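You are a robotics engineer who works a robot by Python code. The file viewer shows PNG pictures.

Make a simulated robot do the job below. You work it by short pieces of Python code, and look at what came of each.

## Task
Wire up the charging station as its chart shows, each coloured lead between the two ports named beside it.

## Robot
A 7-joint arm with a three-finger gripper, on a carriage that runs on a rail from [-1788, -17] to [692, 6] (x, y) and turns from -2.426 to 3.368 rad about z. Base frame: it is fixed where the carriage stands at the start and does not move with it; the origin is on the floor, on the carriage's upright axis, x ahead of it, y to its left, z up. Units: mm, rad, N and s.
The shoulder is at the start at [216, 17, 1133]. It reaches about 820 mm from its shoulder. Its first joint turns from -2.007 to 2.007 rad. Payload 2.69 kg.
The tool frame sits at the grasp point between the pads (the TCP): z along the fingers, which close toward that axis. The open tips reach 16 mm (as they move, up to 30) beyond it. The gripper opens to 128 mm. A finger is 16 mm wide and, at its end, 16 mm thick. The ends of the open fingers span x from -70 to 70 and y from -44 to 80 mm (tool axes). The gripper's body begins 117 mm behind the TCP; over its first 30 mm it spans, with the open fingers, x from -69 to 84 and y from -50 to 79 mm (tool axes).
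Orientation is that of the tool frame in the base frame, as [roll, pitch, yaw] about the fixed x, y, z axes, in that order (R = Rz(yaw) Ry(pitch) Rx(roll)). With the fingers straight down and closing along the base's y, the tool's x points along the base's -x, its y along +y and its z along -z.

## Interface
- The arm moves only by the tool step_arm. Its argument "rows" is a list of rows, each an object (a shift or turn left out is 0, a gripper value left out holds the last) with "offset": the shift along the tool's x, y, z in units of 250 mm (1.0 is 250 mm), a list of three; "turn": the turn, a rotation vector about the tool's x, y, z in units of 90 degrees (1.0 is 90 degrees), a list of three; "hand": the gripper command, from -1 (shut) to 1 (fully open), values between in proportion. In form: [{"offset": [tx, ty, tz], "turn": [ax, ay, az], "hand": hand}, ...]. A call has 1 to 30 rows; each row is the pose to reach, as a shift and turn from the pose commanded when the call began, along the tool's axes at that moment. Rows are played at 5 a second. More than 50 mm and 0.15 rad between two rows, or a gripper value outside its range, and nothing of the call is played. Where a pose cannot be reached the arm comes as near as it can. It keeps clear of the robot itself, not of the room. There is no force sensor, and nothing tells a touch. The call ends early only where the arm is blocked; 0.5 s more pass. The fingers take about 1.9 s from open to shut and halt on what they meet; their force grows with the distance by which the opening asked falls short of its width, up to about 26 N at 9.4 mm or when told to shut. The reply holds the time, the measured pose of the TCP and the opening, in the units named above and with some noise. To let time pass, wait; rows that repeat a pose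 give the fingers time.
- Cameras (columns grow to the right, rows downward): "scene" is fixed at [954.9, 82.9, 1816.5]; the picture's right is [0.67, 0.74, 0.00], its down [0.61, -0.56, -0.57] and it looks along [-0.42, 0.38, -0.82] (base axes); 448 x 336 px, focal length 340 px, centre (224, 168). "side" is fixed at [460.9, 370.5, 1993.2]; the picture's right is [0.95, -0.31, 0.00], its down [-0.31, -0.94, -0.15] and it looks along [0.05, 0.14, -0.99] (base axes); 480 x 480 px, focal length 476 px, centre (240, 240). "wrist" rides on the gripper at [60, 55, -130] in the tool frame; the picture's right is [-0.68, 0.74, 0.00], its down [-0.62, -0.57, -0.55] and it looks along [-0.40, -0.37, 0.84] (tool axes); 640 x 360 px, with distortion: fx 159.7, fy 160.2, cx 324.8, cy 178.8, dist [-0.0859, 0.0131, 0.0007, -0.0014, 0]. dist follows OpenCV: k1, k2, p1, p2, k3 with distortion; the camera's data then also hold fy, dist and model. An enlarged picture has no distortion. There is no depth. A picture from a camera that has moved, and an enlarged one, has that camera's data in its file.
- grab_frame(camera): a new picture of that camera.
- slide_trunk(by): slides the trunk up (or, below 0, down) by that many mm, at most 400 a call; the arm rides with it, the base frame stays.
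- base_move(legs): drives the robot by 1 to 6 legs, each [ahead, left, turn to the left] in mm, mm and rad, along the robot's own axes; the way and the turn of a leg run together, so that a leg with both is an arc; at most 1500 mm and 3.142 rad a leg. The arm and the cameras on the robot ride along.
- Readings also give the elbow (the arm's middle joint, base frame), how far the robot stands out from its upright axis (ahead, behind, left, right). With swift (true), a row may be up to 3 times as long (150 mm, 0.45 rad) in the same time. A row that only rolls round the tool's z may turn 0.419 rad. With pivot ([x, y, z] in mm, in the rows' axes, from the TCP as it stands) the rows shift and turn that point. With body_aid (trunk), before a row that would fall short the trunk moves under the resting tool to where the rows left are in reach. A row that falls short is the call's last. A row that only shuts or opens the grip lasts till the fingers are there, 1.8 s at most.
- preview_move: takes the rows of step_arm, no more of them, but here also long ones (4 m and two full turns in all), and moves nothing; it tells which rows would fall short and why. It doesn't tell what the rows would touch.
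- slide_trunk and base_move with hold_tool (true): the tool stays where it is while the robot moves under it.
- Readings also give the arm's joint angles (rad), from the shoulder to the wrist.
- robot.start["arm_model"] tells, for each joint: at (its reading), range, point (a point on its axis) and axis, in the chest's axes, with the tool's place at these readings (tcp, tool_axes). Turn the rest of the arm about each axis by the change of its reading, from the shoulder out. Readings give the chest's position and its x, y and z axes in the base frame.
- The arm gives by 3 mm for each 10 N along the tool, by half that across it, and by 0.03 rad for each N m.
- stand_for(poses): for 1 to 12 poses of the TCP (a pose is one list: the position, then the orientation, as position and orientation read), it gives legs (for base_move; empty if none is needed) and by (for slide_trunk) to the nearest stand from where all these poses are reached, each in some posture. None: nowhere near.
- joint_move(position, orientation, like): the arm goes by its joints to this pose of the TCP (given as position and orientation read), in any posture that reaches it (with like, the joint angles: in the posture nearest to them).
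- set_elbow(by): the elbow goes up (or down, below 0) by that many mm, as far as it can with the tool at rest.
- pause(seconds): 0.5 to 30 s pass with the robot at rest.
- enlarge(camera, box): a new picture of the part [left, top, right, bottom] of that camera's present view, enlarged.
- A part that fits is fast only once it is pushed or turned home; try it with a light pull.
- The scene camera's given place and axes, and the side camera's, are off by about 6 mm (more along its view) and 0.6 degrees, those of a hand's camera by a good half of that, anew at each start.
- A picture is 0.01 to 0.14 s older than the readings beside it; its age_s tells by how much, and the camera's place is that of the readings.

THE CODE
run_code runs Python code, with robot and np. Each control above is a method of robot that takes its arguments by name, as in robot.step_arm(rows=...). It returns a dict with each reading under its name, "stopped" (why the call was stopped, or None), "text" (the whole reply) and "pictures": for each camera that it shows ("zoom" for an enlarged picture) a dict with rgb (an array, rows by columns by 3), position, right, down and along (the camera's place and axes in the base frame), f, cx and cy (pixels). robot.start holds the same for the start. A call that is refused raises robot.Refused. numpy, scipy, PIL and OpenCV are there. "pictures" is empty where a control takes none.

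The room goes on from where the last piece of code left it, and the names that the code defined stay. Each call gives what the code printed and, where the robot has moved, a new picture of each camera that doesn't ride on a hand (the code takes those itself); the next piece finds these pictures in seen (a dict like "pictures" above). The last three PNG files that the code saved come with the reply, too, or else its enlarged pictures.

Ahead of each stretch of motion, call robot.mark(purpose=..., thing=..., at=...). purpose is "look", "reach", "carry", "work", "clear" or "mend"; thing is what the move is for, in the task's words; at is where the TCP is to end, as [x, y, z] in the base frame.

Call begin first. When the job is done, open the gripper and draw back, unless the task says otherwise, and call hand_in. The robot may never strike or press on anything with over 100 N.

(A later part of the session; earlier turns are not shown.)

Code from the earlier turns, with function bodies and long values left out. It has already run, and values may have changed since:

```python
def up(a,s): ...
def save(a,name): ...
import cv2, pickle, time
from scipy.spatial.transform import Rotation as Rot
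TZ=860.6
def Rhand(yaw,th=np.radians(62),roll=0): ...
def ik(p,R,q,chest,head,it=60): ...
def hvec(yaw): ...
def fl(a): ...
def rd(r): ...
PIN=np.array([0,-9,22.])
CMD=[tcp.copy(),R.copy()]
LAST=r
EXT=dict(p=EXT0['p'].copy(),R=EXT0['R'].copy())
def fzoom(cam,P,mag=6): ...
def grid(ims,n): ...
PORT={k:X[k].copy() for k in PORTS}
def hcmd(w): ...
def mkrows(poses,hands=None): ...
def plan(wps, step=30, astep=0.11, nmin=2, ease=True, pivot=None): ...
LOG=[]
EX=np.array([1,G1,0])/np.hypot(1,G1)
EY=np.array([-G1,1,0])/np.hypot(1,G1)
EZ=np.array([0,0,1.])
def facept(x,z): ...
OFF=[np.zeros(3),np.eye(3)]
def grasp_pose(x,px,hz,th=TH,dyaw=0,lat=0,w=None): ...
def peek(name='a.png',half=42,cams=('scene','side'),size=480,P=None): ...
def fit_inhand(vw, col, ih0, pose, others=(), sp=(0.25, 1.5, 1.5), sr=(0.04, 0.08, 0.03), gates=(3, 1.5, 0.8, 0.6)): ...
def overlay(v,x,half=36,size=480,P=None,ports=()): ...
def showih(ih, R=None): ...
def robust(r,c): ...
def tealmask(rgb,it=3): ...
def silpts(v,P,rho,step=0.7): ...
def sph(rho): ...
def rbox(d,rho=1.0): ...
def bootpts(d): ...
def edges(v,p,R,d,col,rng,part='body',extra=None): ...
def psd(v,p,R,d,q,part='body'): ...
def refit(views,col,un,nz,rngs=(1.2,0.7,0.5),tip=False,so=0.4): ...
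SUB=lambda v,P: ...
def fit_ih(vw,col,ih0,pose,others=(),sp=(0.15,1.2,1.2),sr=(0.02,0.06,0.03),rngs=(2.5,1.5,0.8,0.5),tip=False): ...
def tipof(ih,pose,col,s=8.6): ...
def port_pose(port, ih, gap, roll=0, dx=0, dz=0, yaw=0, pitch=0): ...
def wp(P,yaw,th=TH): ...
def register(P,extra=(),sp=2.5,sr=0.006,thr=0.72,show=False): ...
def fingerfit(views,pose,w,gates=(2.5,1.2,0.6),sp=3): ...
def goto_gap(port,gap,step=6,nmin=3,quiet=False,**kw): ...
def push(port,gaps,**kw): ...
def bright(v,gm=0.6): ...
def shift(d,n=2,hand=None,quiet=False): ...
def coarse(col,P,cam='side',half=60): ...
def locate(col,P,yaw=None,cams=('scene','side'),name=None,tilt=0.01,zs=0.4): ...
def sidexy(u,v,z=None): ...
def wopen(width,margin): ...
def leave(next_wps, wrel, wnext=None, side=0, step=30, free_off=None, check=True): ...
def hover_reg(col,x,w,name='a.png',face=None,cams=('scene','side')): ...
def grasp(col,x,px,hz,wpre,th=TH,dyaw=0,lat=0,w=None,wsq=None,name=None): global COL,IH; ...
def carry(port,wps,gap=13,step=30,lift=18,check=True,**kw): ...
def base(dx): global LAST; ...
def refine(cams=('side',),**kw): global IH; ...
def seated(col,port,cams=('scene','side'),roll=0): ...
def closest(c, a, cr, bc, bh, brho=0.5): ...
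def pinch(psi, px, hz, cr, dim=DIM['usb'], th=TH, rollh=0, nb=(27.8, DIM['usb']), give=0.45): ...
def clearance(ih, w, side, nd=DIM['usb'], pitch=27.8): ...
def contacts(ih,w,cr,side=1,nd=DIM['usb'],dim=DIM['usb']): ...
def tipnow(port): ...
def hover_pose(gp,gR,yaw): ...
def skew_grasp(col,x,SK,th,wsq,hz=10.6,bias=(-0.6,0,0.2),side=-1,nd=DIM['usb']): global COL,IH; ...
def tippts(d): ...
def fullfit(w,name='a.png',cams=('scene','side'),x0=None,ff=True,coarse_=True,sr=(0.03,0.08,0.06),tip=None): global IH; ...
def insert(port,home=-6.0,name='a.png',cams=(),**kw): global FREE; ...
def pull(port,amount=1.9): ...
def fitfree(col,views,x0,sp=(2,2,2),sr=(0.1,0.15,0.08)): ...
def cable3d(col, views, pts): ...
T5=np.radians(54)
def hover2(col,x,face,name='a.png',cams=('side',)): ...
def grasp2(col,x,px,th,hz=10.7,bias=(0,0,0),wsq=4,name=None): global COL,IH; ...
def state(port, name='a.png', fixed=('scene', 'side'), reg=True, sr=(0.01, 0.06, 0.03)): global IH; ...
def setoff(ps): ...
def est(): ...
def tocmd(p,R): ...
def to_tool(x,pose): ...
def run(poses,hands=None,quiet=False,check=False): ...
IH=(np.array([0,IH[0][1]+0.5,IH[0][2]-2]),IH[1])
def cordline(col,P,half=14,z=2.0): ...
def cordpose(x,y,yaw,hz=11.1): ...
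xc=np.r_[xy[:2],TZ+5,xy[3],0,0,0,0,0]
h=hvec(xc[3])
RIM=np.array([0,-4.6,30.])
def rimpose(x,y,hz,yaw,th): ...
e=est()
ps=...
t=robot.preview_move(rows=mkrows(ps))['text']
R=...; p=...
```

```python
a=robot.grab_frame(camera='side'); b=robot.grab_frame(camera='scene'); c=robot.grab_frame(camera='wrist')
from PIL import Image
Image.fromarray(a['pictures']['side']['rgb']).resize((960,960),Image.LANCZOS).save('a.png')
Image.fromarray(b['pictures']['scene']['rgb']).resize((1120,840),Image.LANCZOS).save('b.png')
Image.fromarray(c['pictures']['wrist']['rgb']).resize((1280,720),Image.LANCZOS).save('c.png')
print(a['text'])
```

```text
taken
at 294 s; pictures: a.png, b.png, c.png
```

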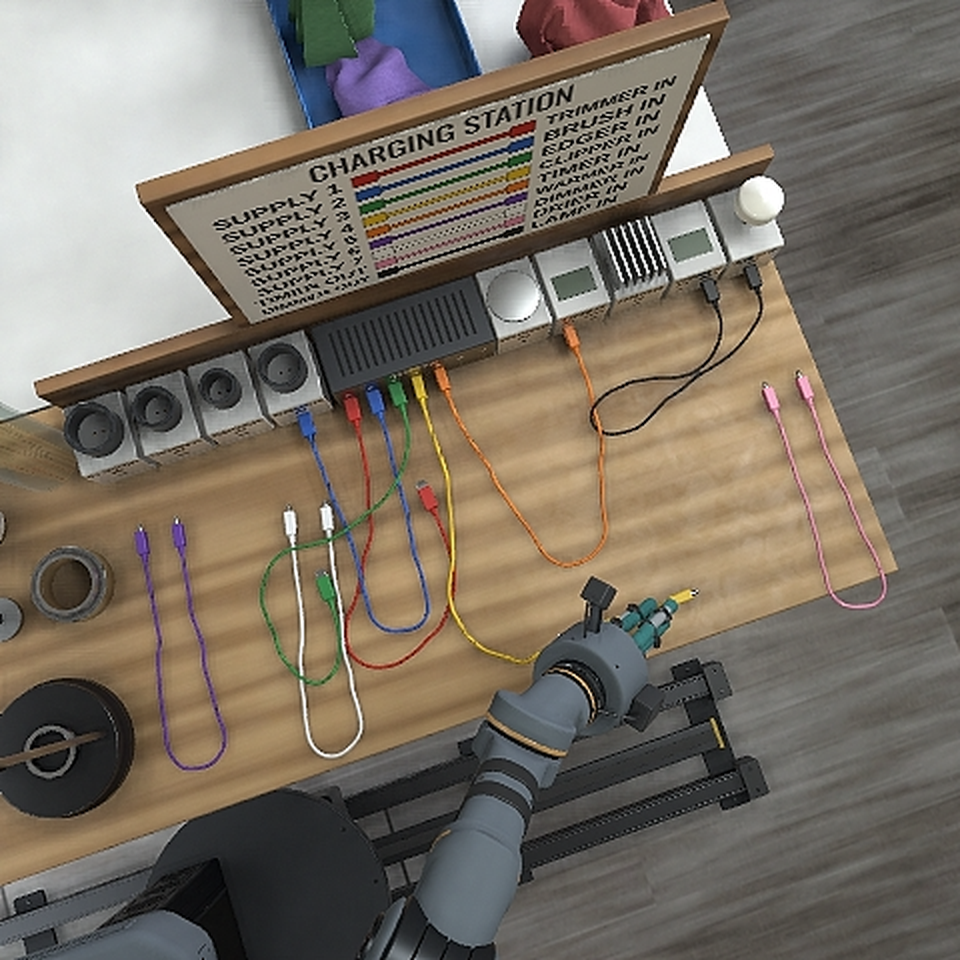

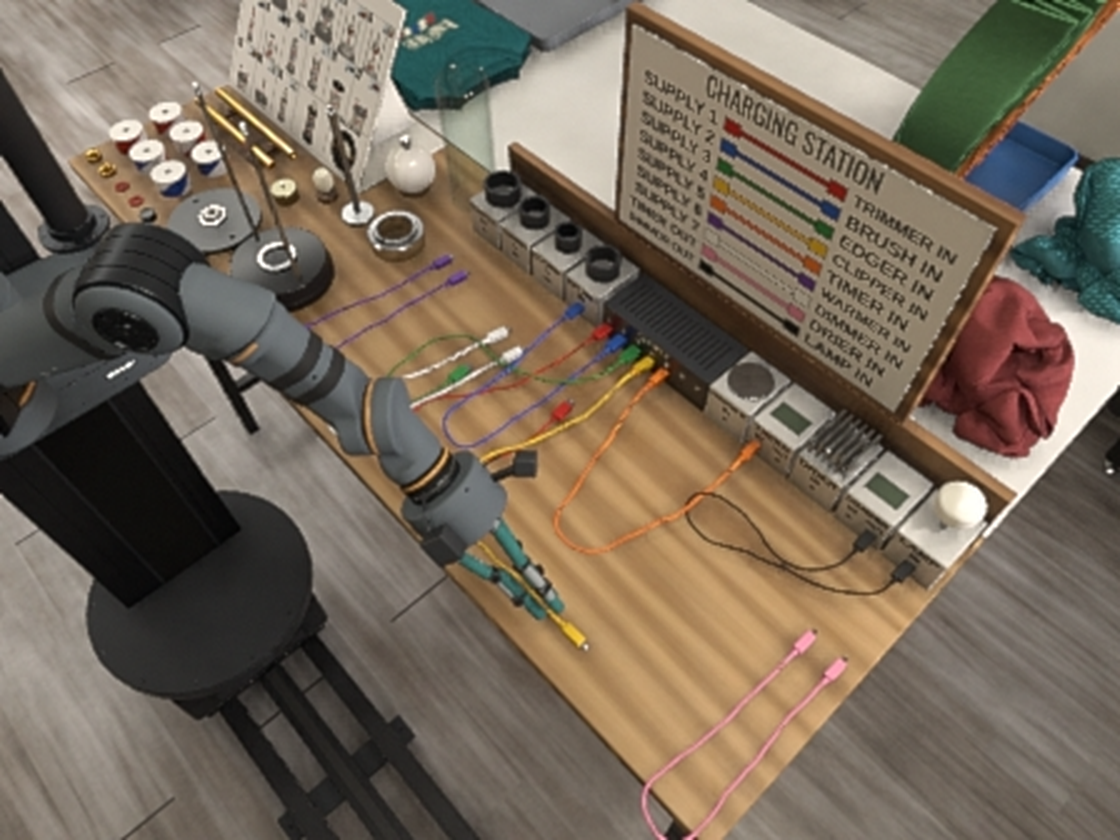

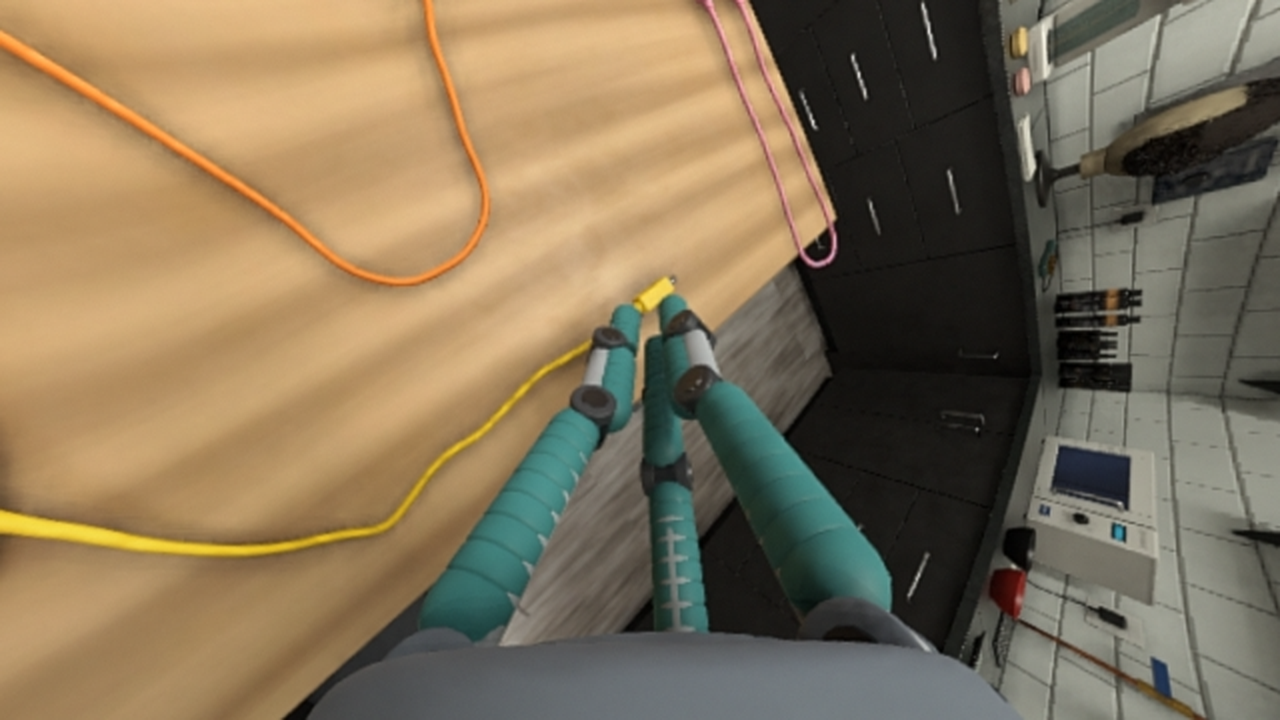

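```python
ims=[]
for P in [(300,520),(380,540),(280,400),(370,420)]:
    v=fzoom('side',[P[0],P[1],TZ+3],5); ims.append(cv2.resize(v['rgb'],(600,600),interpolation=cv2.INTER_CUBIC))
save(grid(ims,2),'a.png')
v=fzoom('scene',[320,500,TZ+3],4); save(cv2.resize(v['rgb'],(1120,840),interpolation=cv2.INTER_CUBIC),'b.png')
```

```text
at 294 s; pictures: a.png, b.png
```

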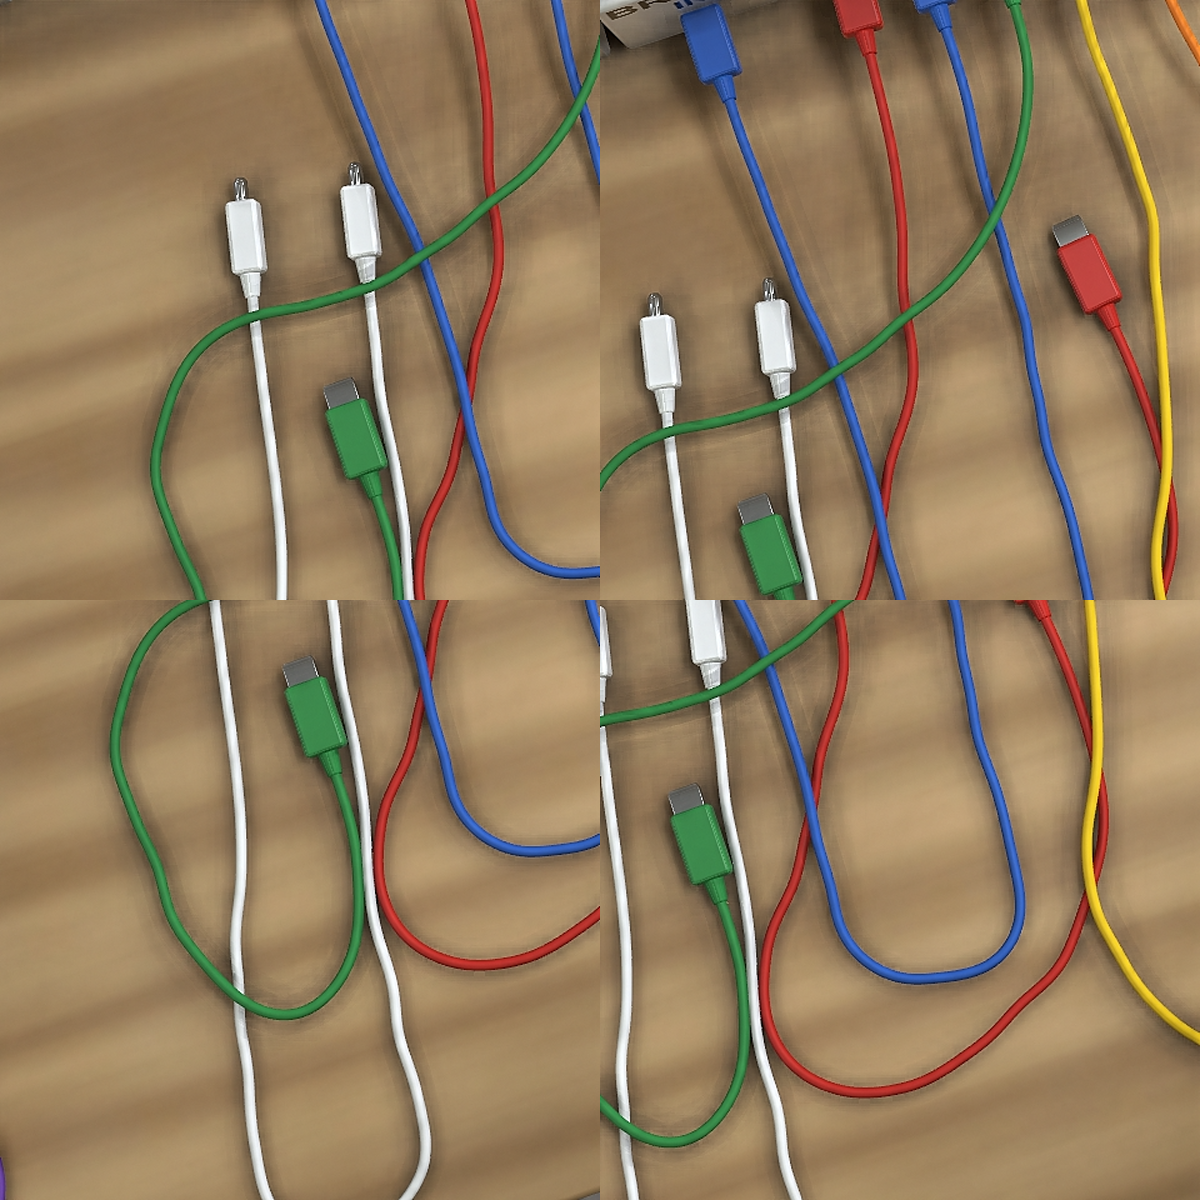

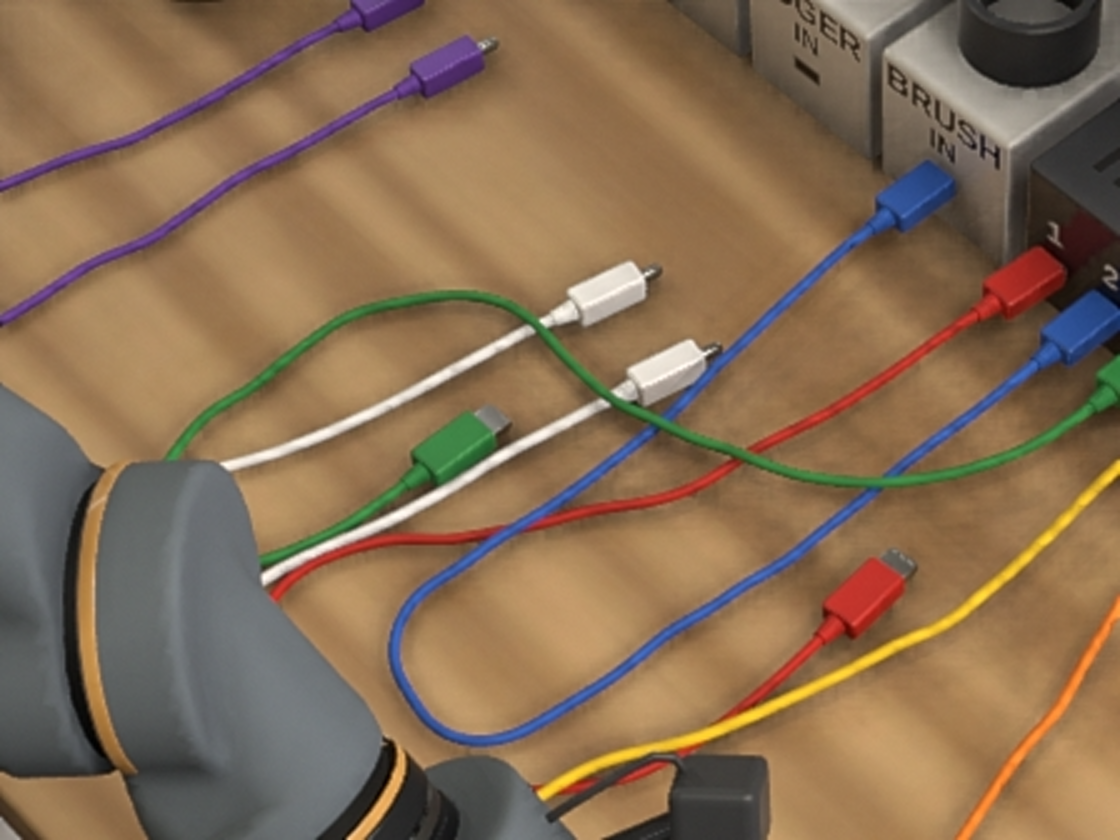

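```python
xP=locate('purple',np.array([158.5,576.7,866]),yaw=-0.11,name='a.png')
gp,gR=grasp_pose(xP,-13,10.7,T5,w=10.6); hp,hR=hover_pose(gp,gR,0)
print(gp,hp)
OFF_old=[OFF[0].copy(),OFF[1].copy()]
wps=[wp([610,360,TZ+85],-1.05,np.radians(50)),wp([420,480,TZ+115],-0.5,np.radians(56)),wp([215,535,TZ+75],-0.15,T5),tocmd(hp,hR)]
ps=plan(wps,step=36); print(len(ps))
print(robot.preview_move(rows=mkrows(ps[:30]))['text'])
q=np.array(LAST['joint angles']); ch=np.array(LAST['chest position'])
def clear(p,R,pts):
    rod=np.array([30,383.]); out=[]
    for nm,P,r in [('cam',p+R@EXT['p'],25),('body',p+R@[0,0,-150],62),('body2',p+R@[0,0,-210],55),('wrist',pts[5],55),('fore',(pts[5]+pts[3])/2,55)]:
        out.append('%s %.0f'%(nm,np.hypot(np.linalg.norm(P[:2]-rod),max(0,P[2]-1171))-r))
    return out
for p,R in ps+[tocmd(gp,gR)]:
    q,e,pts=ik(p,R,q,ch,0.004); print(p.round(),q.round(2),'%.4f'%e,clear(p,R,pts))
```

```text
purple at [158.53 576.47 866.08] ypr [-6.34 -0.13  0.13] fit 0.07 [94, 89]
[155.63 550.34 890.44] [144.6  536.62 915.21]
19
every row is in reach
[637. 318. 932.] [ 0.21 -1.    0.89  1.63  1.42 -0.38  0.72] 0.0000 ['cam 515', 'body 456', 'body2 427', 'wrist 386', 'fore 357']
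[621. 334. 951.] [ 0.35 -1.19  0.88  1.62  1.28 -0.39  0.81] 0.0001 ['cam 488', 'body 437', 'body2 408', 'wrist 368', 'fore 345']
[602. 351. 964.] [ 0.47 -1.34  0.87  1.6   1.16 -0.38  0.88] 0.0000 ['cam 462', 'body 418', 'body2 390', 'wrist 353', 'fore 336']
[580. 368. 971.] [ 0.56 -1.47  0.88  1.58  1.04 -0.35  0.94] 0.0000 ['cam 436', 'body 399', 'body2 373', 'wrist 339', 'fore 327']
[554. 387. 978.] [ 0.66 -1.61  0.89  1.54  0.92 -0.32  1.  ] 0.0000 ['cam 408', 'body 376', 'body2 354', 'wrist 324', 'fore 316']
[526. 407. 984.] [ 0.76 -1.74  0.91  1.5   0.79 -0.28  1.07] 0.0001 ['cam 378', 'body 352', 'body2 332', 'wrist 307', 'fore 303']
[495. 426. 988.] [ 0.86 -1.87  0.93  1.44  0.65 -0.24  1.15] 0.0001 ['cam 347', 'body 327', 'body2 310', 'wrist 288', 'fore 289']
[463. 444. 992.] [ 0.95 -1.99  0.95  1.38  0.49 -0.2   1.26] 0.0000 ['cam 317', 'body 301', 'body2 287', 'wrist 270', 'fore 275']
[431. 459. 993.] [ 1.03 -2.09  0.97  1.34  0.29 -0.17  1.4 ] 0.0000 ['cam 288', 'body 276', 'body2 264', 'wrist 251', 'fore 261']
[401. 471. 994.] [ 1.05 -2.15  0.97  1.35  0.12 -0.18  1.55] 0.0001 ['cam 260', 'body 252', 'body2 242', 'wrist 233', 'fore 248']
[369. 482. 991.] [ 1.01 -2.16  0.94  1.41  0.03 -0.22  1.65] 0.0000 ['cam 233', 'body 227', 'body2 220', 'wrist 215', 'fore 236']
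[336. 491. 986.] [ 0.98 -2.17  0.93  1.46 -0.03 -0.25  1.71] 0.0001 ['cam 205', 'body 202', 'body2 198', 'wrist 197', 'fore 224']
[302. 500. 980.] [ 0.95 -2.19  0.93  1.5  -0.06 -0.28  1.74] 0.0000 ['cam 178', 'body 176', 'body2 175', 'wrist 178', 'fore 210']
[269. 508. 971.] [ 0.93 -2.23  0.94  1.51 -0.06 -0.3   1.75] 0.0000 ['cam 152', 'body 150', 'body2 150', 'wrist 157', 'fore 194']
[237. 516. 962.] [ 0.93 -2.29  0.96  1.5  -0.02 -0.31  1.73] 0.0000 ['cam 127', 'body 123', 'body2 125', 'wrist 134', 'fore 177']
[205. 523. 952.] [ 0.95 -2.36  0.99  1.48  0.06 -0.31  1.67] 0.0001 ['cam 105', 'body 96', 'body2 98', 'wrist 110', 'fore 159']
[176. 529. 936.] [ 0.87 -2.36  1.02  1.51  0.23 -0.38  1.58] 0.0001 ['cam 86', 'body 70', 'body2 70', 'wrist 85', 'fore 140']
[154. 533. 921.] [ 0.8  -2.36  1.05  1.52  0.34 -0.44  1.53] 0.0001 ['cam 76', 'body 51', 'body2 50', 'wrist 67', 'fore 125']
[144. 535. 914.] [ 0.77 -2.36  1.06  1.52  0.4  -0.46  1.51] 0.0001 ['cam 72', 'body 42', 'body2 40', 'wrist 59', 'fore 119']
[155. 549. 889.] [ 0.73 -2.29  1.15  1.44  0.37 -0.46  1.53] 0.0000 ['cam 90', 'body 57', 'body2 50', 'wrist 60', 'fore 112']
at 294 s; pictures: scene, side, a.png
```

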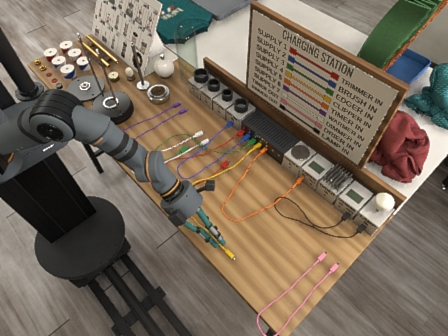

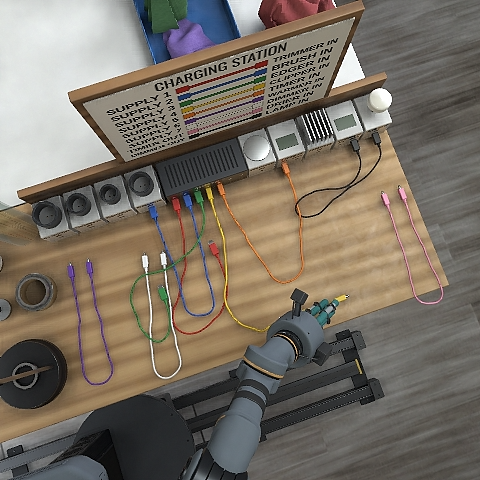

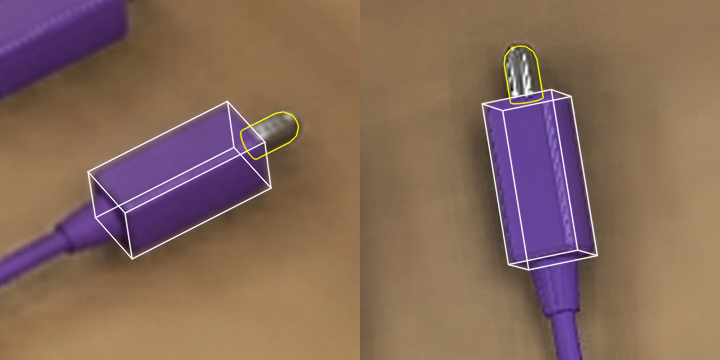

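```python
robot.mark(purpose='reach',thing='purple lead, plug for WARMER IN',at=fl(gp))
wps=[wp([620,355,TZ+75],-1.1,np.radians(50)),wp([420,480,TZ+105],-0.5,np.radians(55)),wp([215,540,TZ+72],-0.15,T5),tocmd(hp,hR)]
ps=plan(wps,step=36)
r=run(ps,[None]*2+[hcmd(22)]*(len(ps)-2))
time.sleep(0.3)
p,R=rd(r); print('reading-CMD',p-CMD[0], r['elbow'])
OFF[0]=p-CMD[0]-np.array([1.5,1,0.3]); OFF[1]=np.eye(3)
vs=peek('b.png',half=60)
```

```text
t 298.3 err [ 1.31 -2.02 -2.35] mrad [-0. -3.  4.] w 22.3 q [0.469, -2.115, 0.993, 1.768, 0.469, -0.665, 1.606]
reading-CMD [ 1.31 -2.02 -2.35] [128.9, 190.3, 1279.6]
at 298 s; pictures: scene, side, b.png
```

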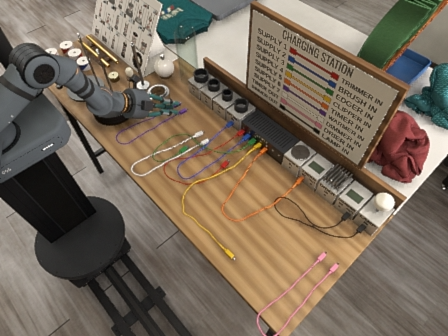

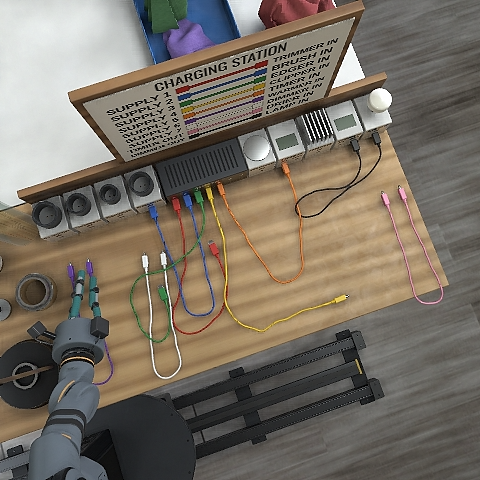

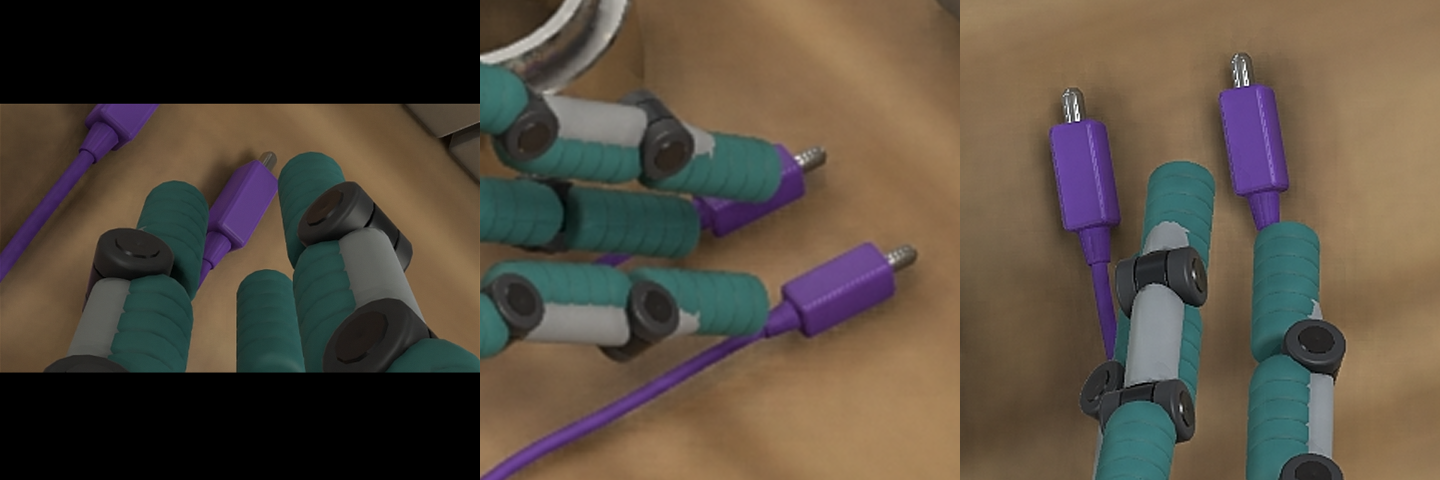

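```python
try:
    x2=hover2('purple',xP,facept(200,886),name='a.png',cams=('scene','side'))
except Exception as ex:
    print('hover2 failed',repr(ex))
print(OFF[0],x2[:3]-xP[:3])
```

```text
reg 17 of 17 shift [ 4.63 -3.1   1.81] OFF [ 4.43 -6.12 -0.83] [ 3.  0. 12.] med 0.21 sd [0.37 0.55 0.7 ]
fingers [-0.68  0.98 -0.1 ] [108, 141]
purple at [158.53 576.55 866.13] ypr [-6.27  0.05  0.78] fit 0.08 [72, 92, 89]
[ 3.75 -5.14 -0.93] [-0.    0.08  0.05]
at 298 s; pictures: a.png
```

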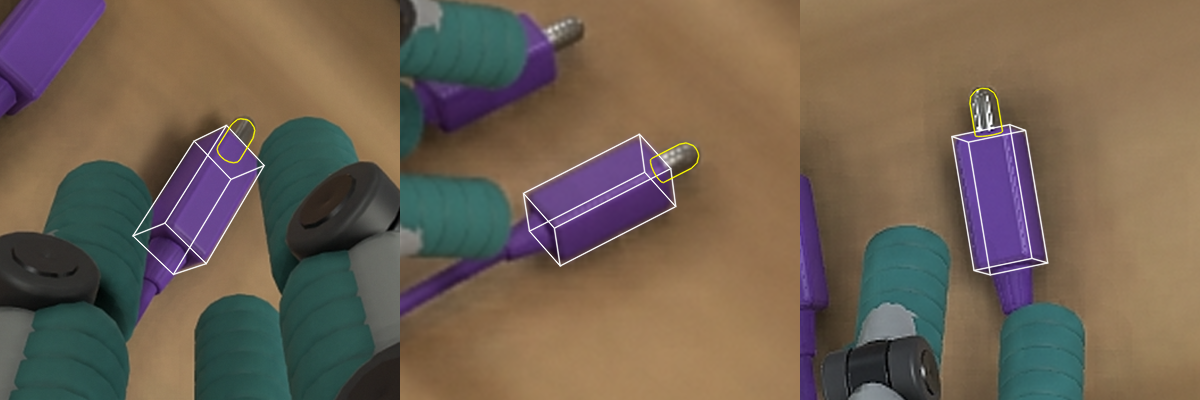

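```python
r=grasp2('purple',x2,-13,T5,bias=(-0.6,0,0.2),name='a.png')
print(rd(r)[0]-CMD[0])
```

```text
t 300.1 err [ 1.2  -0.86 -2.03] mrad [-2. -5.  6.] w 14.8 q [0.405, -2.04, 1.079, 1.665, 0.461, -0.639, 1.587]
inhand rel PIN [ 0.01 12.53 -2.05] ypr [-0.36  7.09  0.1 ] fit 0.07 [34]
[ 1.2  -0.86 -2.03]
at 301 s; pictures: scene, side, a.png
```

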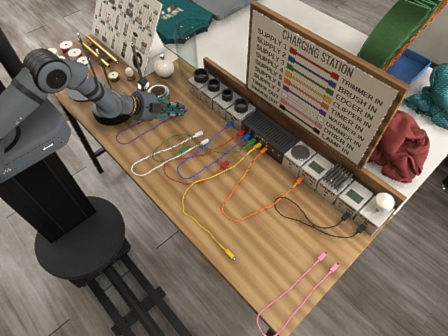

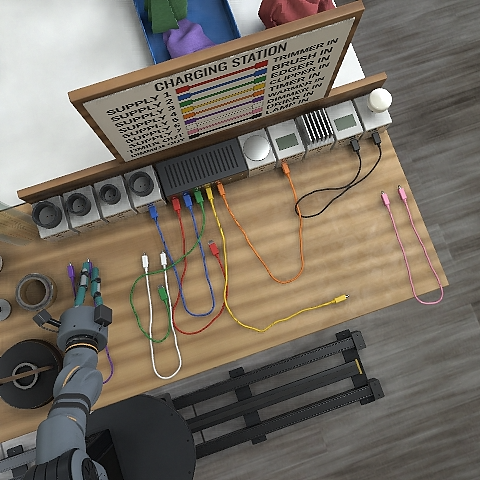

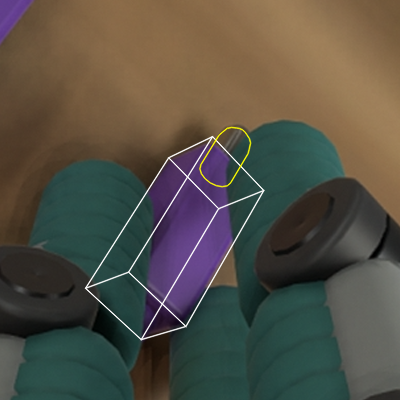

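```python
tp,tR=port_pose('WARMER',IH,14)
robot.mark(purpose='carry',thing='purple lead, plug to WARMER IN',at=fl(tp))
p,R=CMD[0].copy(),CMD[1].copy()
ps=plan([(p+EZ*18,R),wp([190,560,TZ+100],-0.08,np.radians(58)),wp([275,558,TZ+165],-0.03,np.radians(64))],step=30)
t=robot.preview_move(rows=mkrows(ps))['text']; print(t,len(ps))
q=np.array(LAST['joint angles']); ch=np.array(LAST['chest position'])
for p_,R_ in ps:
    q,e,pts=ik(p_,R_,q,ch,0.004)
print(q)
if 'every row' in t:
    run(ps); r=base(143)
    print(r['joint angles'],r['grip_width'])
```

```text
every row is in reach 9
[ 0.48 -1.75  0.75  1.78 -0.28 -0.62  2.01]
t 303.0 err [ 1.03  0.48 -2.36] mrad [-1.  2.  9.] w 14.5 q [0.459, -1.726, 0.752, 1.792, -0.297, -0.637, 2.016]
base [94.8  -1.4   0.01] read-pred [-2.93  2.8  -1.36] t 304.9
[0.459, -1.726, 0.75, 1.794, -0.297, -0.637, 2.012] 14.5
at 305 s; pictures: scene, side
```

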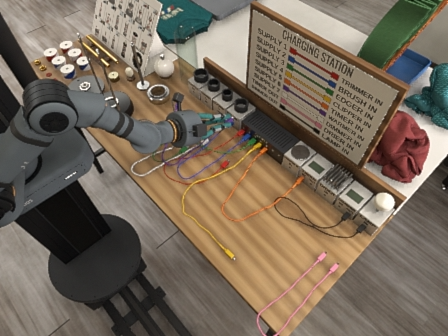

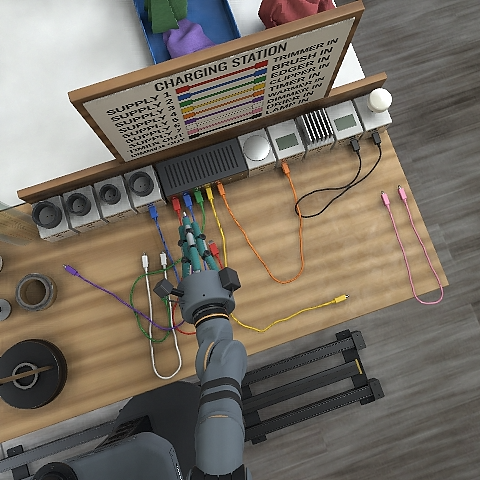

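```python
p,R=rd(LAST); print('reading-CMD',p-CMD[0],Rot.from_matrix(R@CMD[1].T).as_rotvec(),LAST['robot x, y, heading'],LAST['chest axes'])
OFF[0]=p-CMD[0]+np.array([0,-1,1.5]); OFF[1]=np.eye(3)
try:
    register(PORT['S4'],sp=4,sr=0.012)
except Exception as ex: print('reg',repr(ex))
print([(round(l[0]),l[1].round(),(l[3]-l[1]).round(1)) for l in LOG if abs(l[1][0]-640)<60 and l[1][1]>590][:12])
```

```text
reading-CMD [-1.47  1.4  -0.68] [-0. -0.  0.] [94.8, -1.4, 0.007] [[1.0, 0.006, 0.0004], [-0.006, 1.0, 0.0], [-0.0004, 0.0, 1.0]]
reg 7 of 7 shift [ 0.13 -1.51 -2.28] OFF [-1.33 -1.11 -1.47] [-4. -3.  3.] med 0.03 sd [1.72 1.5  1.31]
[(230, array([678., 617., 908.]), array([-4.7,  1.7,  1.7])), (232, array([681., 626., 907.]), array([-3.5, -2.8, -0.1])), (234, array([681., 635., 907.]), array([-2.1, -4.6,  0.2])), (237, array([681., 628., 907.]), array([-2.4,  2.7, -0.2]))]
at 307 s; pictures: 686_zoom.png, 687_zoom.png
```

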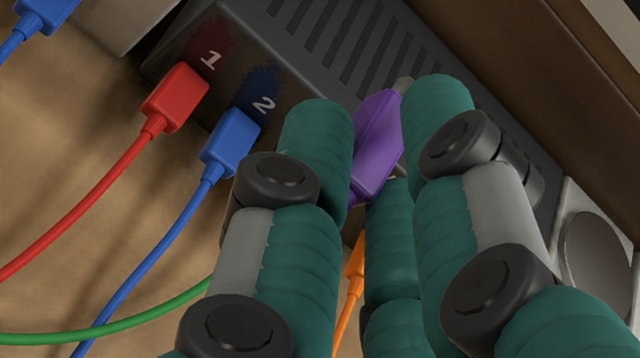

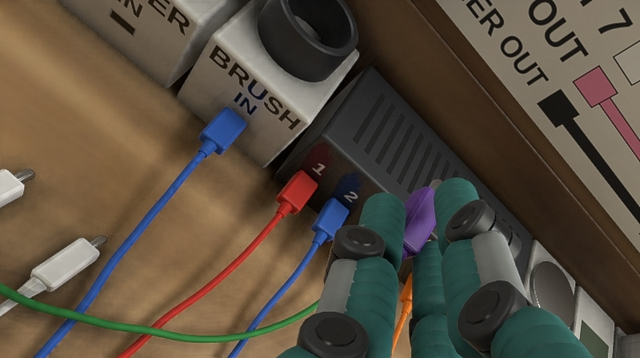

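```python
OFF[0]=np.array([-4.5,0.3,0.3]); OFF[1]=np.eye(3)
r=carry('WARMER',[wp([530,575,TZ+135],0.0,np.radians(59)),wp([603,605,TZ+70],0.01,np.radians(56))],gap=14,step=30,lift=0)
if r: d=state('WARMER')
```

```text
t 312.1 err [-1.85  2.07 -1.02] mrad [ 1. -5.  1.] w 14.5 q [-0.26, -0.56, 1.248, 1.117, -1.354, -0.696, 2.768]
reg 12 of 12 shift [ 1.65  0.36 -1.1 ] OFF [-2.85  0.66 -0.8 ] [-2. -3.  5.] med 0.15 sd [0.29 0.32 0.38]
inhand rel PIN [-0.   12.61 -2.09] ypr [-0.46  7.51  0.2 ] fit 0.05 [40]
tip-port: side 1.52 up -1.08; body gap 13.63; ypr [ 0.17  0.3  -0.05]
at 314 s; pictures: scene, side, a.png
```

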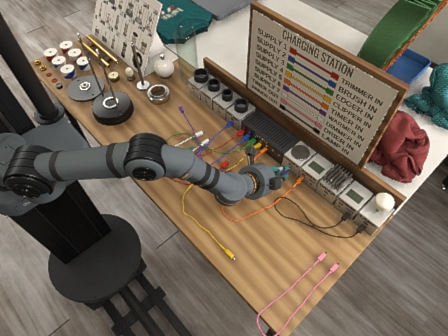

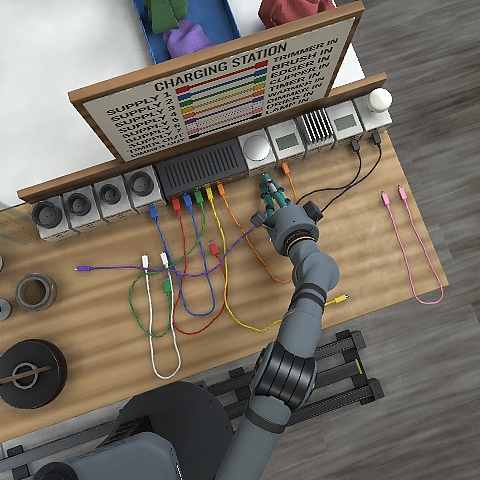

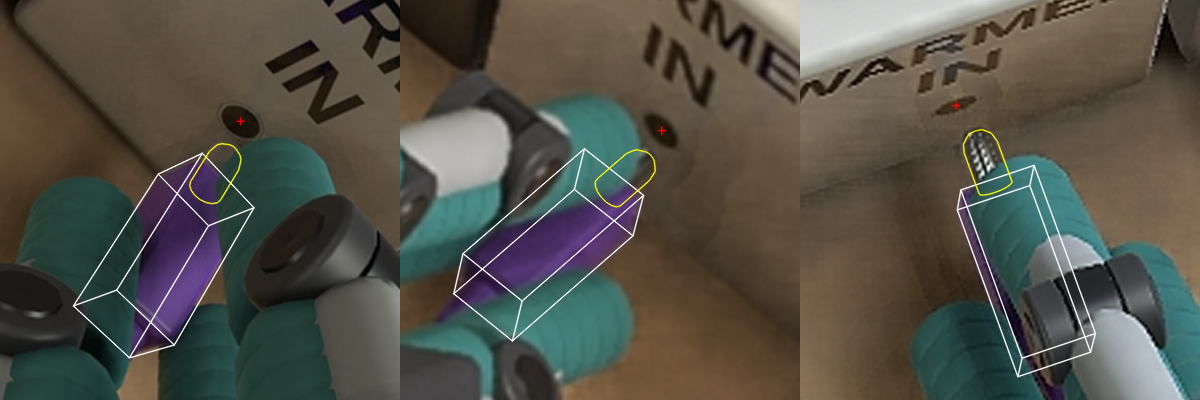

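```python
g=insert('WARMER',dx=-0.15,dz=0.15)
print('gap',g)
if g is not False and g<0.9:
    pull('WARMER'); state('WARMER',name='b.png',reg=False,sr=(0.02,0.1,0.05))
```

```text
t 315.2 err [-0.43 -1.17 -0.6 ] mrad [-4. -2.  7.] w 14.5 q [-0.307, -0.513, 1.25, 1.091, -1.41, -0.695, 2.831]
reg 11 of 11 shift [ 0.5  -3.73  0.53] OFF [-2.35 -3.07 -0.27] [-4.  0.  4.] med 0.12 sd [0.26 0.32 0.37]
inhand rel PIN [-0.   12.6  -2.27] ypr [-0.35  7.18  0.34] fit 0.04 [43]
tip-port: side 0.21 up 0.28; body gap 6.82; ypr [ 0.09 -0.44  0.32]
t 317.6 err [-0.42 -3.97 -0.1 ] mrad [-9. -0.  6.] w 14.5 q [-0.34, -0.482, 1.258, 1.065, -1.443, -0.691, 2.869]
reg 9 of 9 shift [0.05 0.21 0.  ] OFF [-2.27 -5.56 -0.26] [-6.  2.  5.] med 0.11 sd [0.24 0.36 0.4 ]
inhand rel PIN [-0.   12.67 -2.34] ypr [-0.53  6.44  0.73] fit 0.05 [39]
tip-port: side 0.26 up -0.18; body gap 0.31; ypr [-0.04 -1.3   0.76]
gap 0.3083183208614102
t 320.4 err [-0.92  3.86 -0.6 ] mrad [ 5. -4. -0.] w 14.5 q [-0.309, -0.52, 1.253, 1.087, -1.386, -0.684, 2.812]
reg 9 of 9 shift [-0.1   0.02 -0.39] OFF [-2.46  2.58 -0.65] [-5.  3.  4.] med 0.06 sd [0.24 0.36 0.4 ]
hand came back -0.02 mm under the pull
inhand rel PIN [ 0.   12.6  -2.32] ypr [-0.49  6.29  1.  ] fit 0.06 [38]
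tip-port: side 0.17 up -0.55; body gap 0.33; ypr [-0.06 -1.38  1.09]
at 322 s; pictures: scene, side, a.png, b.png
```

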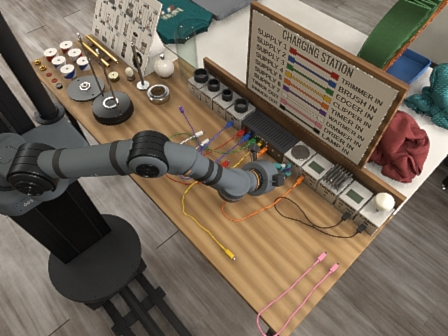

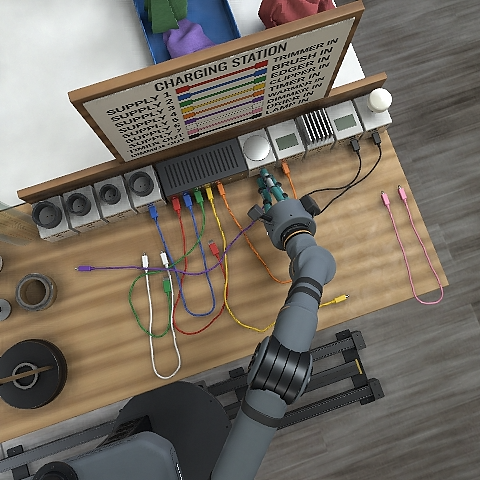

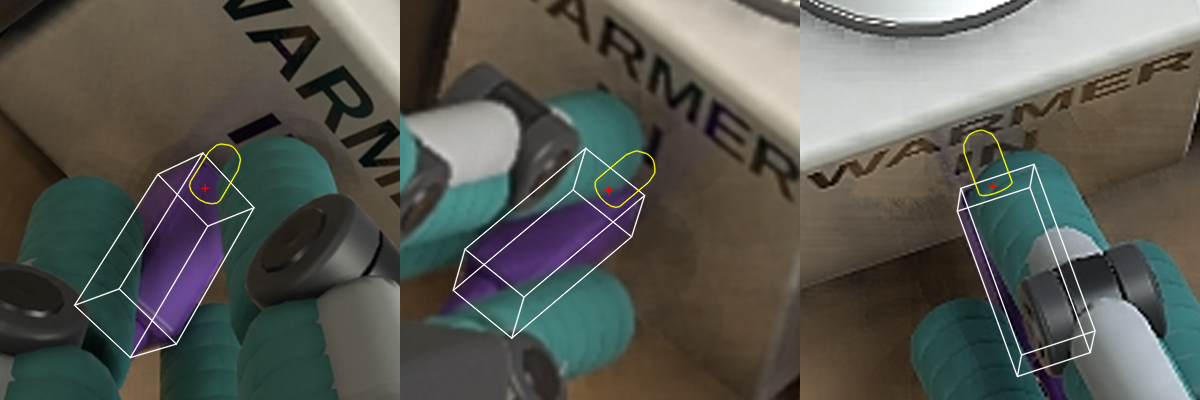

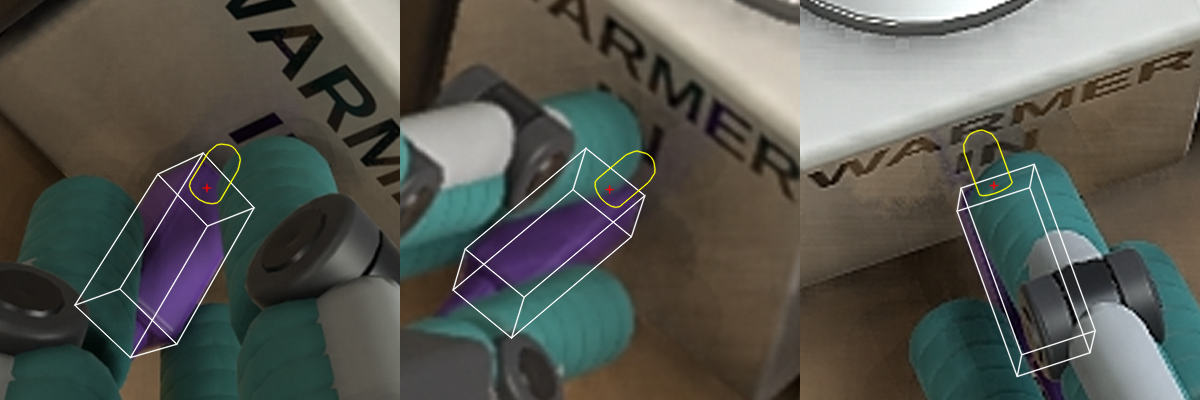

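```python
P=sidexy(85,268.5); print(P)
xP=locate('purple',P,yaw=np.radians(72),name='a.png')
gp,gR=grasp_pose(xP,-13,10.7,T5,w=10.6); hp,hR=hover_pose(gp,gR,0)
print(gp,hp)
yw=xP[3]
wps=[wp([500,560,TZ+95],0.25,np.radians(55)),wp([330,530,TZ+100],0.75,T5),wp([205,535,TZ+62],yw-0.1,T5),tocmd(hp,hR)]
ps=plan([(CMD[0]+EZ*36-EY*24,CMD[1])]+wps,step=34); print(len(ps))
print(robot.preview_move(rows=mkrows(ps[:30]))['text'])
q=np.array(LAST['joint angles']); ch=np.array(LAST['chest position'])
for p,R in ps+[tocmd(gp,gR)]:
    q,e,pts=ik(p,R,q,ch,0.006); print(p.round(),q.round(2),'%.4f'%e,clear(p,R,pts),(p+R@EXT['p']).round(),pts[5].round())
```

```text
[148.39 577.77 867.6 ]
purple at [147.6  577.77 866.12] ypr [72.83 -0.11  0.15] fit 0.09 [85, 89]
[172.71 570.01 890.44] [184.12 556.6  915.21]
18
every row is in reach
[623. 617. 928.] [-0.27 -0.55  1.18  1.16 -1.4  -0.69  2.82] 0.0000 ['cam 532', 'body 543', 'body2 543', 'wrist 541', 'fore 480'] [ 564.  541. 1046.] [ 626.  389. 1091.]
[622. 600. 949.] [-0.22 -0.59  1.1   1.25 -1.39 -0.7   2.81] 0.0000 ['cam 527', 'body 540', 'body2 542', 'wrist 541', 'fore 481'] [ 563.  524. 1067.] [ 626.  372. 1111.]
[607. 584. 960.] [-0.16 -0.66  1.04  1.35 -1.34 -0.72  2.75] 0.0000 ['cam 510', 'body 526', 'body2 530', 'wrist 532', 'fore 478'] [ 550.  506. 1077.] [ 617.  356. 1121.]
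[577. 569. 968.] [-0.09 -0.75  0.97  1.47 -1.28 -0.75  2.66] 0.0000 ['cam 481', 'body 501', 'body2 509', 'wrist 516', 'fore 468'] [ 525.  488. 1085.] [ 600.  341. 1128.]
[541. 556. 973.] [-0.03 -0.84  0.92  1.57 -1.23 -0.79  2.59] 0.0000 ['cam 448', 'body 472', 'body2 485', 'wrist 497', 'fore 457'] [ 495.  470. 1090.] [ 580.  329. 1133.]
[508. 546. 976.] [ 0.   -0.91  0.88  1.65 -1.21 -0.82  2.54] 0.0000 ['cam 419', 'body 447', 'body2 463', 'wrist 481', 'fore 446'] [ 467.  457. 1093.] [ 562.  322. 1136.]
[478. 538. 978.] [ 0.02 -0.95  0.86  1.7  -1.22 -0.86  2.52] 0.0000 ['cam 394', 'body 426', 'body2 446', 'wrist 468', 'fore 437'] [ 444.  447. 1094.] [ 549.  319. 1138.]
[448. 531. 979.] [ 0.02 -0.97  0.84  1.74 -1.25 -0.9   2.51] 0.0000 ['cam 371', 'body 405', 'body2 430', 'wrist 456', 'fore 428'] [ 422.  437. 1096.] [ 537.  319. 1140.]
[417. 524. 980.] [ 0.01 -0.99  0.82  1.76 -1.29 -0.93  2.51] 0.0000 ['cam 348', 'body 384', 'body2 413', 'wrist 444', 'fore 419'] [ 400.  430. 1097.] [ 525.  324. 1142.]
[386. 520. 981.] [-0.01 -1.01  0.81  1.78 -1.34 -0.97  2.53] 0.0000 ['cam 325', 'body 364', 'body2 396', 'wrist 431', 'fore 408'] [ 378.  424. 1099.] [ 513.  332. 1144.]
[355. 518. 981.] [-0.04 -1.02  0.81  1.78 -1.39 -1.01  2.54] 0.0000 ['cam 304', 'body 343', 'body2 379', 'wrist 417', 'fore 395'] [ 357.  422. 1099.] [ 501.  344. 1145.]
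[324. 519. 980.] [-0.07 -1.02  0.82  1.76 -1.43 -1.05  2.56] 0.0000 ['cam 283', 'body 323', 'body2 361', 'wrist 402', 'fore 381'] [ 335.  424. 1098.] [ 487.  360. 1145.]
[293. 520. 974.] [-0.12 -1.02  0.85  1.73 -1.47 -1.09  2.57] 0.0000 ['cam 263', 'body 302', 'body2 343', 'wrist 386', 'fore 365'] [ 314.  427. 1092.] [ 471.  381. 1138.]
[262. 523. 963.] [-0.18 -1.02  0.89  1.68 -1.5  -1.12  2.57] 0.0000 ['cam 243', 'body 281', 'body2 324', 'wrist 370', 'fore 347'] [ 293.  433. 1081.] [ 454.  404. 1128.]
[233. 526. 951.] [-0.23 -1.01  0.94  1.63 -1.53 -1.16  2.58] 0.0000 ['cam 224', 'body 262', 'body2 307', 'wrist 354', 'fore 329'] [ 273.  439. 1069.] [ 436.  426. 1115.]
[209. 532. 937.] [-0.29 -1.    1.    1.57 -1.55 -1.18  2.58] 0.0000 ['cam 210', 'body 248', 'body2 293', 'wrist 340', 'fore 313'] [ 255.  449. 1055.] [ 419.  449. 1102.]
[193. 546. 923.] [-0.36 -0.95  1.07  1.48 -1.58 -1.2   2.61] 0.0000 ['cam 204', 'body 243', 'body2 287', 'wrist 333', 'fore 303'] [ 244.  466. 1041.] [ 407.  474. 1088.]
[187. 554. 916.] [-0.4  -0.93  1.1   1.43 -1.59 -1.21  2.63] 0.0000 ['cam 203', 'body 241', 'body2 285', 'wrist 331', 'fore 299'] [ 239.  474. 1034.] [ 402.  485. 1081.]
[175. 567. 891.] [-0.44 -0.91  1.18  1.36 -1.57 -1.19  2.61] 0.0000 ['cam 198', 'body 238', 'body2 280', 'wrist 324', 'fore 291'] [ 227.  488. 1009.] [ 391.  499. 1056.]
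at 326 s; pictures: scene, side, a.png
```

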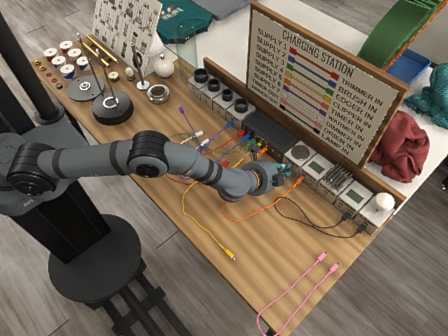

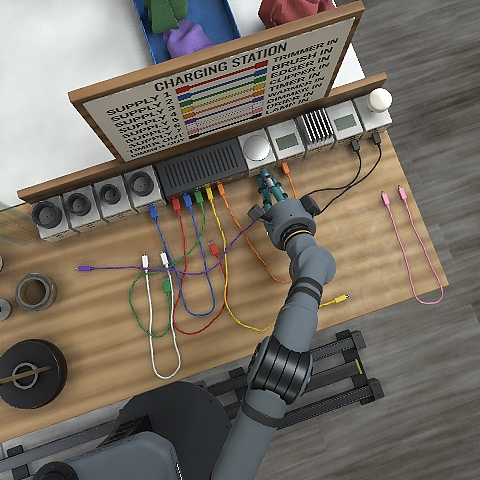

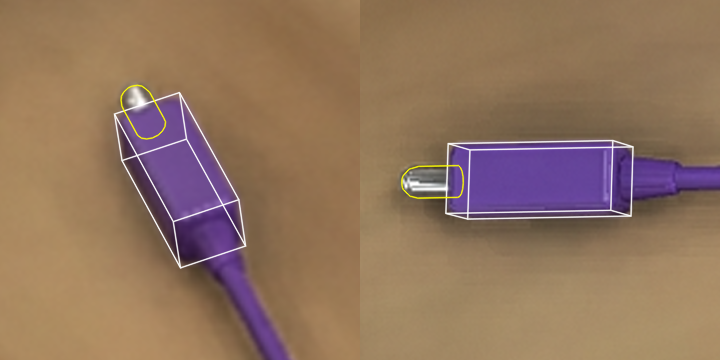

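```python
robot.mark(purpose='reach',thing='purple lead, plug for SUPPLY 6',at=fl(gp))
OFF[0]=np.array([1.5,-0.5,-0.8]); OFF[1]=np.eye(3)
wps=[wp([505,565,TZ+85],0.25,np.radians(55)),wp([340,545,TZ+88],0.75,T5),wp([215,548,TZ+60],yw-0.1,T5),tocmd(hp,hR)]
r=leave(wps,20,22,step=34)
time.sleep(0.3); print('reading-CMD',rd(r)[0]-CMD[0])
vs=peek('b.png',half=60)
try:
    x2=hover2('purple',xP,facept(190,886),name='a.png',cams=('side',))
    print(OFF[0],x2[:3]-xP[:3])
except Exception as ex:
    print('hover2 failed',repr(ex))
```

```text
t 330.7 err [-1.02 -0.3  -1.01] mrad [-4. -5.  3.] w 21.6 q [-0.422, -0.913, 1.103, 1.417, -1.595, -1.213, 2.648]
reading-CMD [-1.02 -0.3  -1.01]
reg 6 of 6 shift [-1.19 -2.38  0.01] OFF [ 0.31 -2.88 -0.79] [-3. -3.  3.] med 0.07 sd [0.54 0.92 0.78]
fingers [-0.06  0.28  0.16] [144]
purple at [147.74 577.66 866.56] ypr [71.86 -1.28  0.86] fit 0.04 [73, 42]
[ 0.25 -2.59 -0.64] [ 0.15 -0.12  0.45]
at 331 s; pictures: scene, side, b.png, a.png
```

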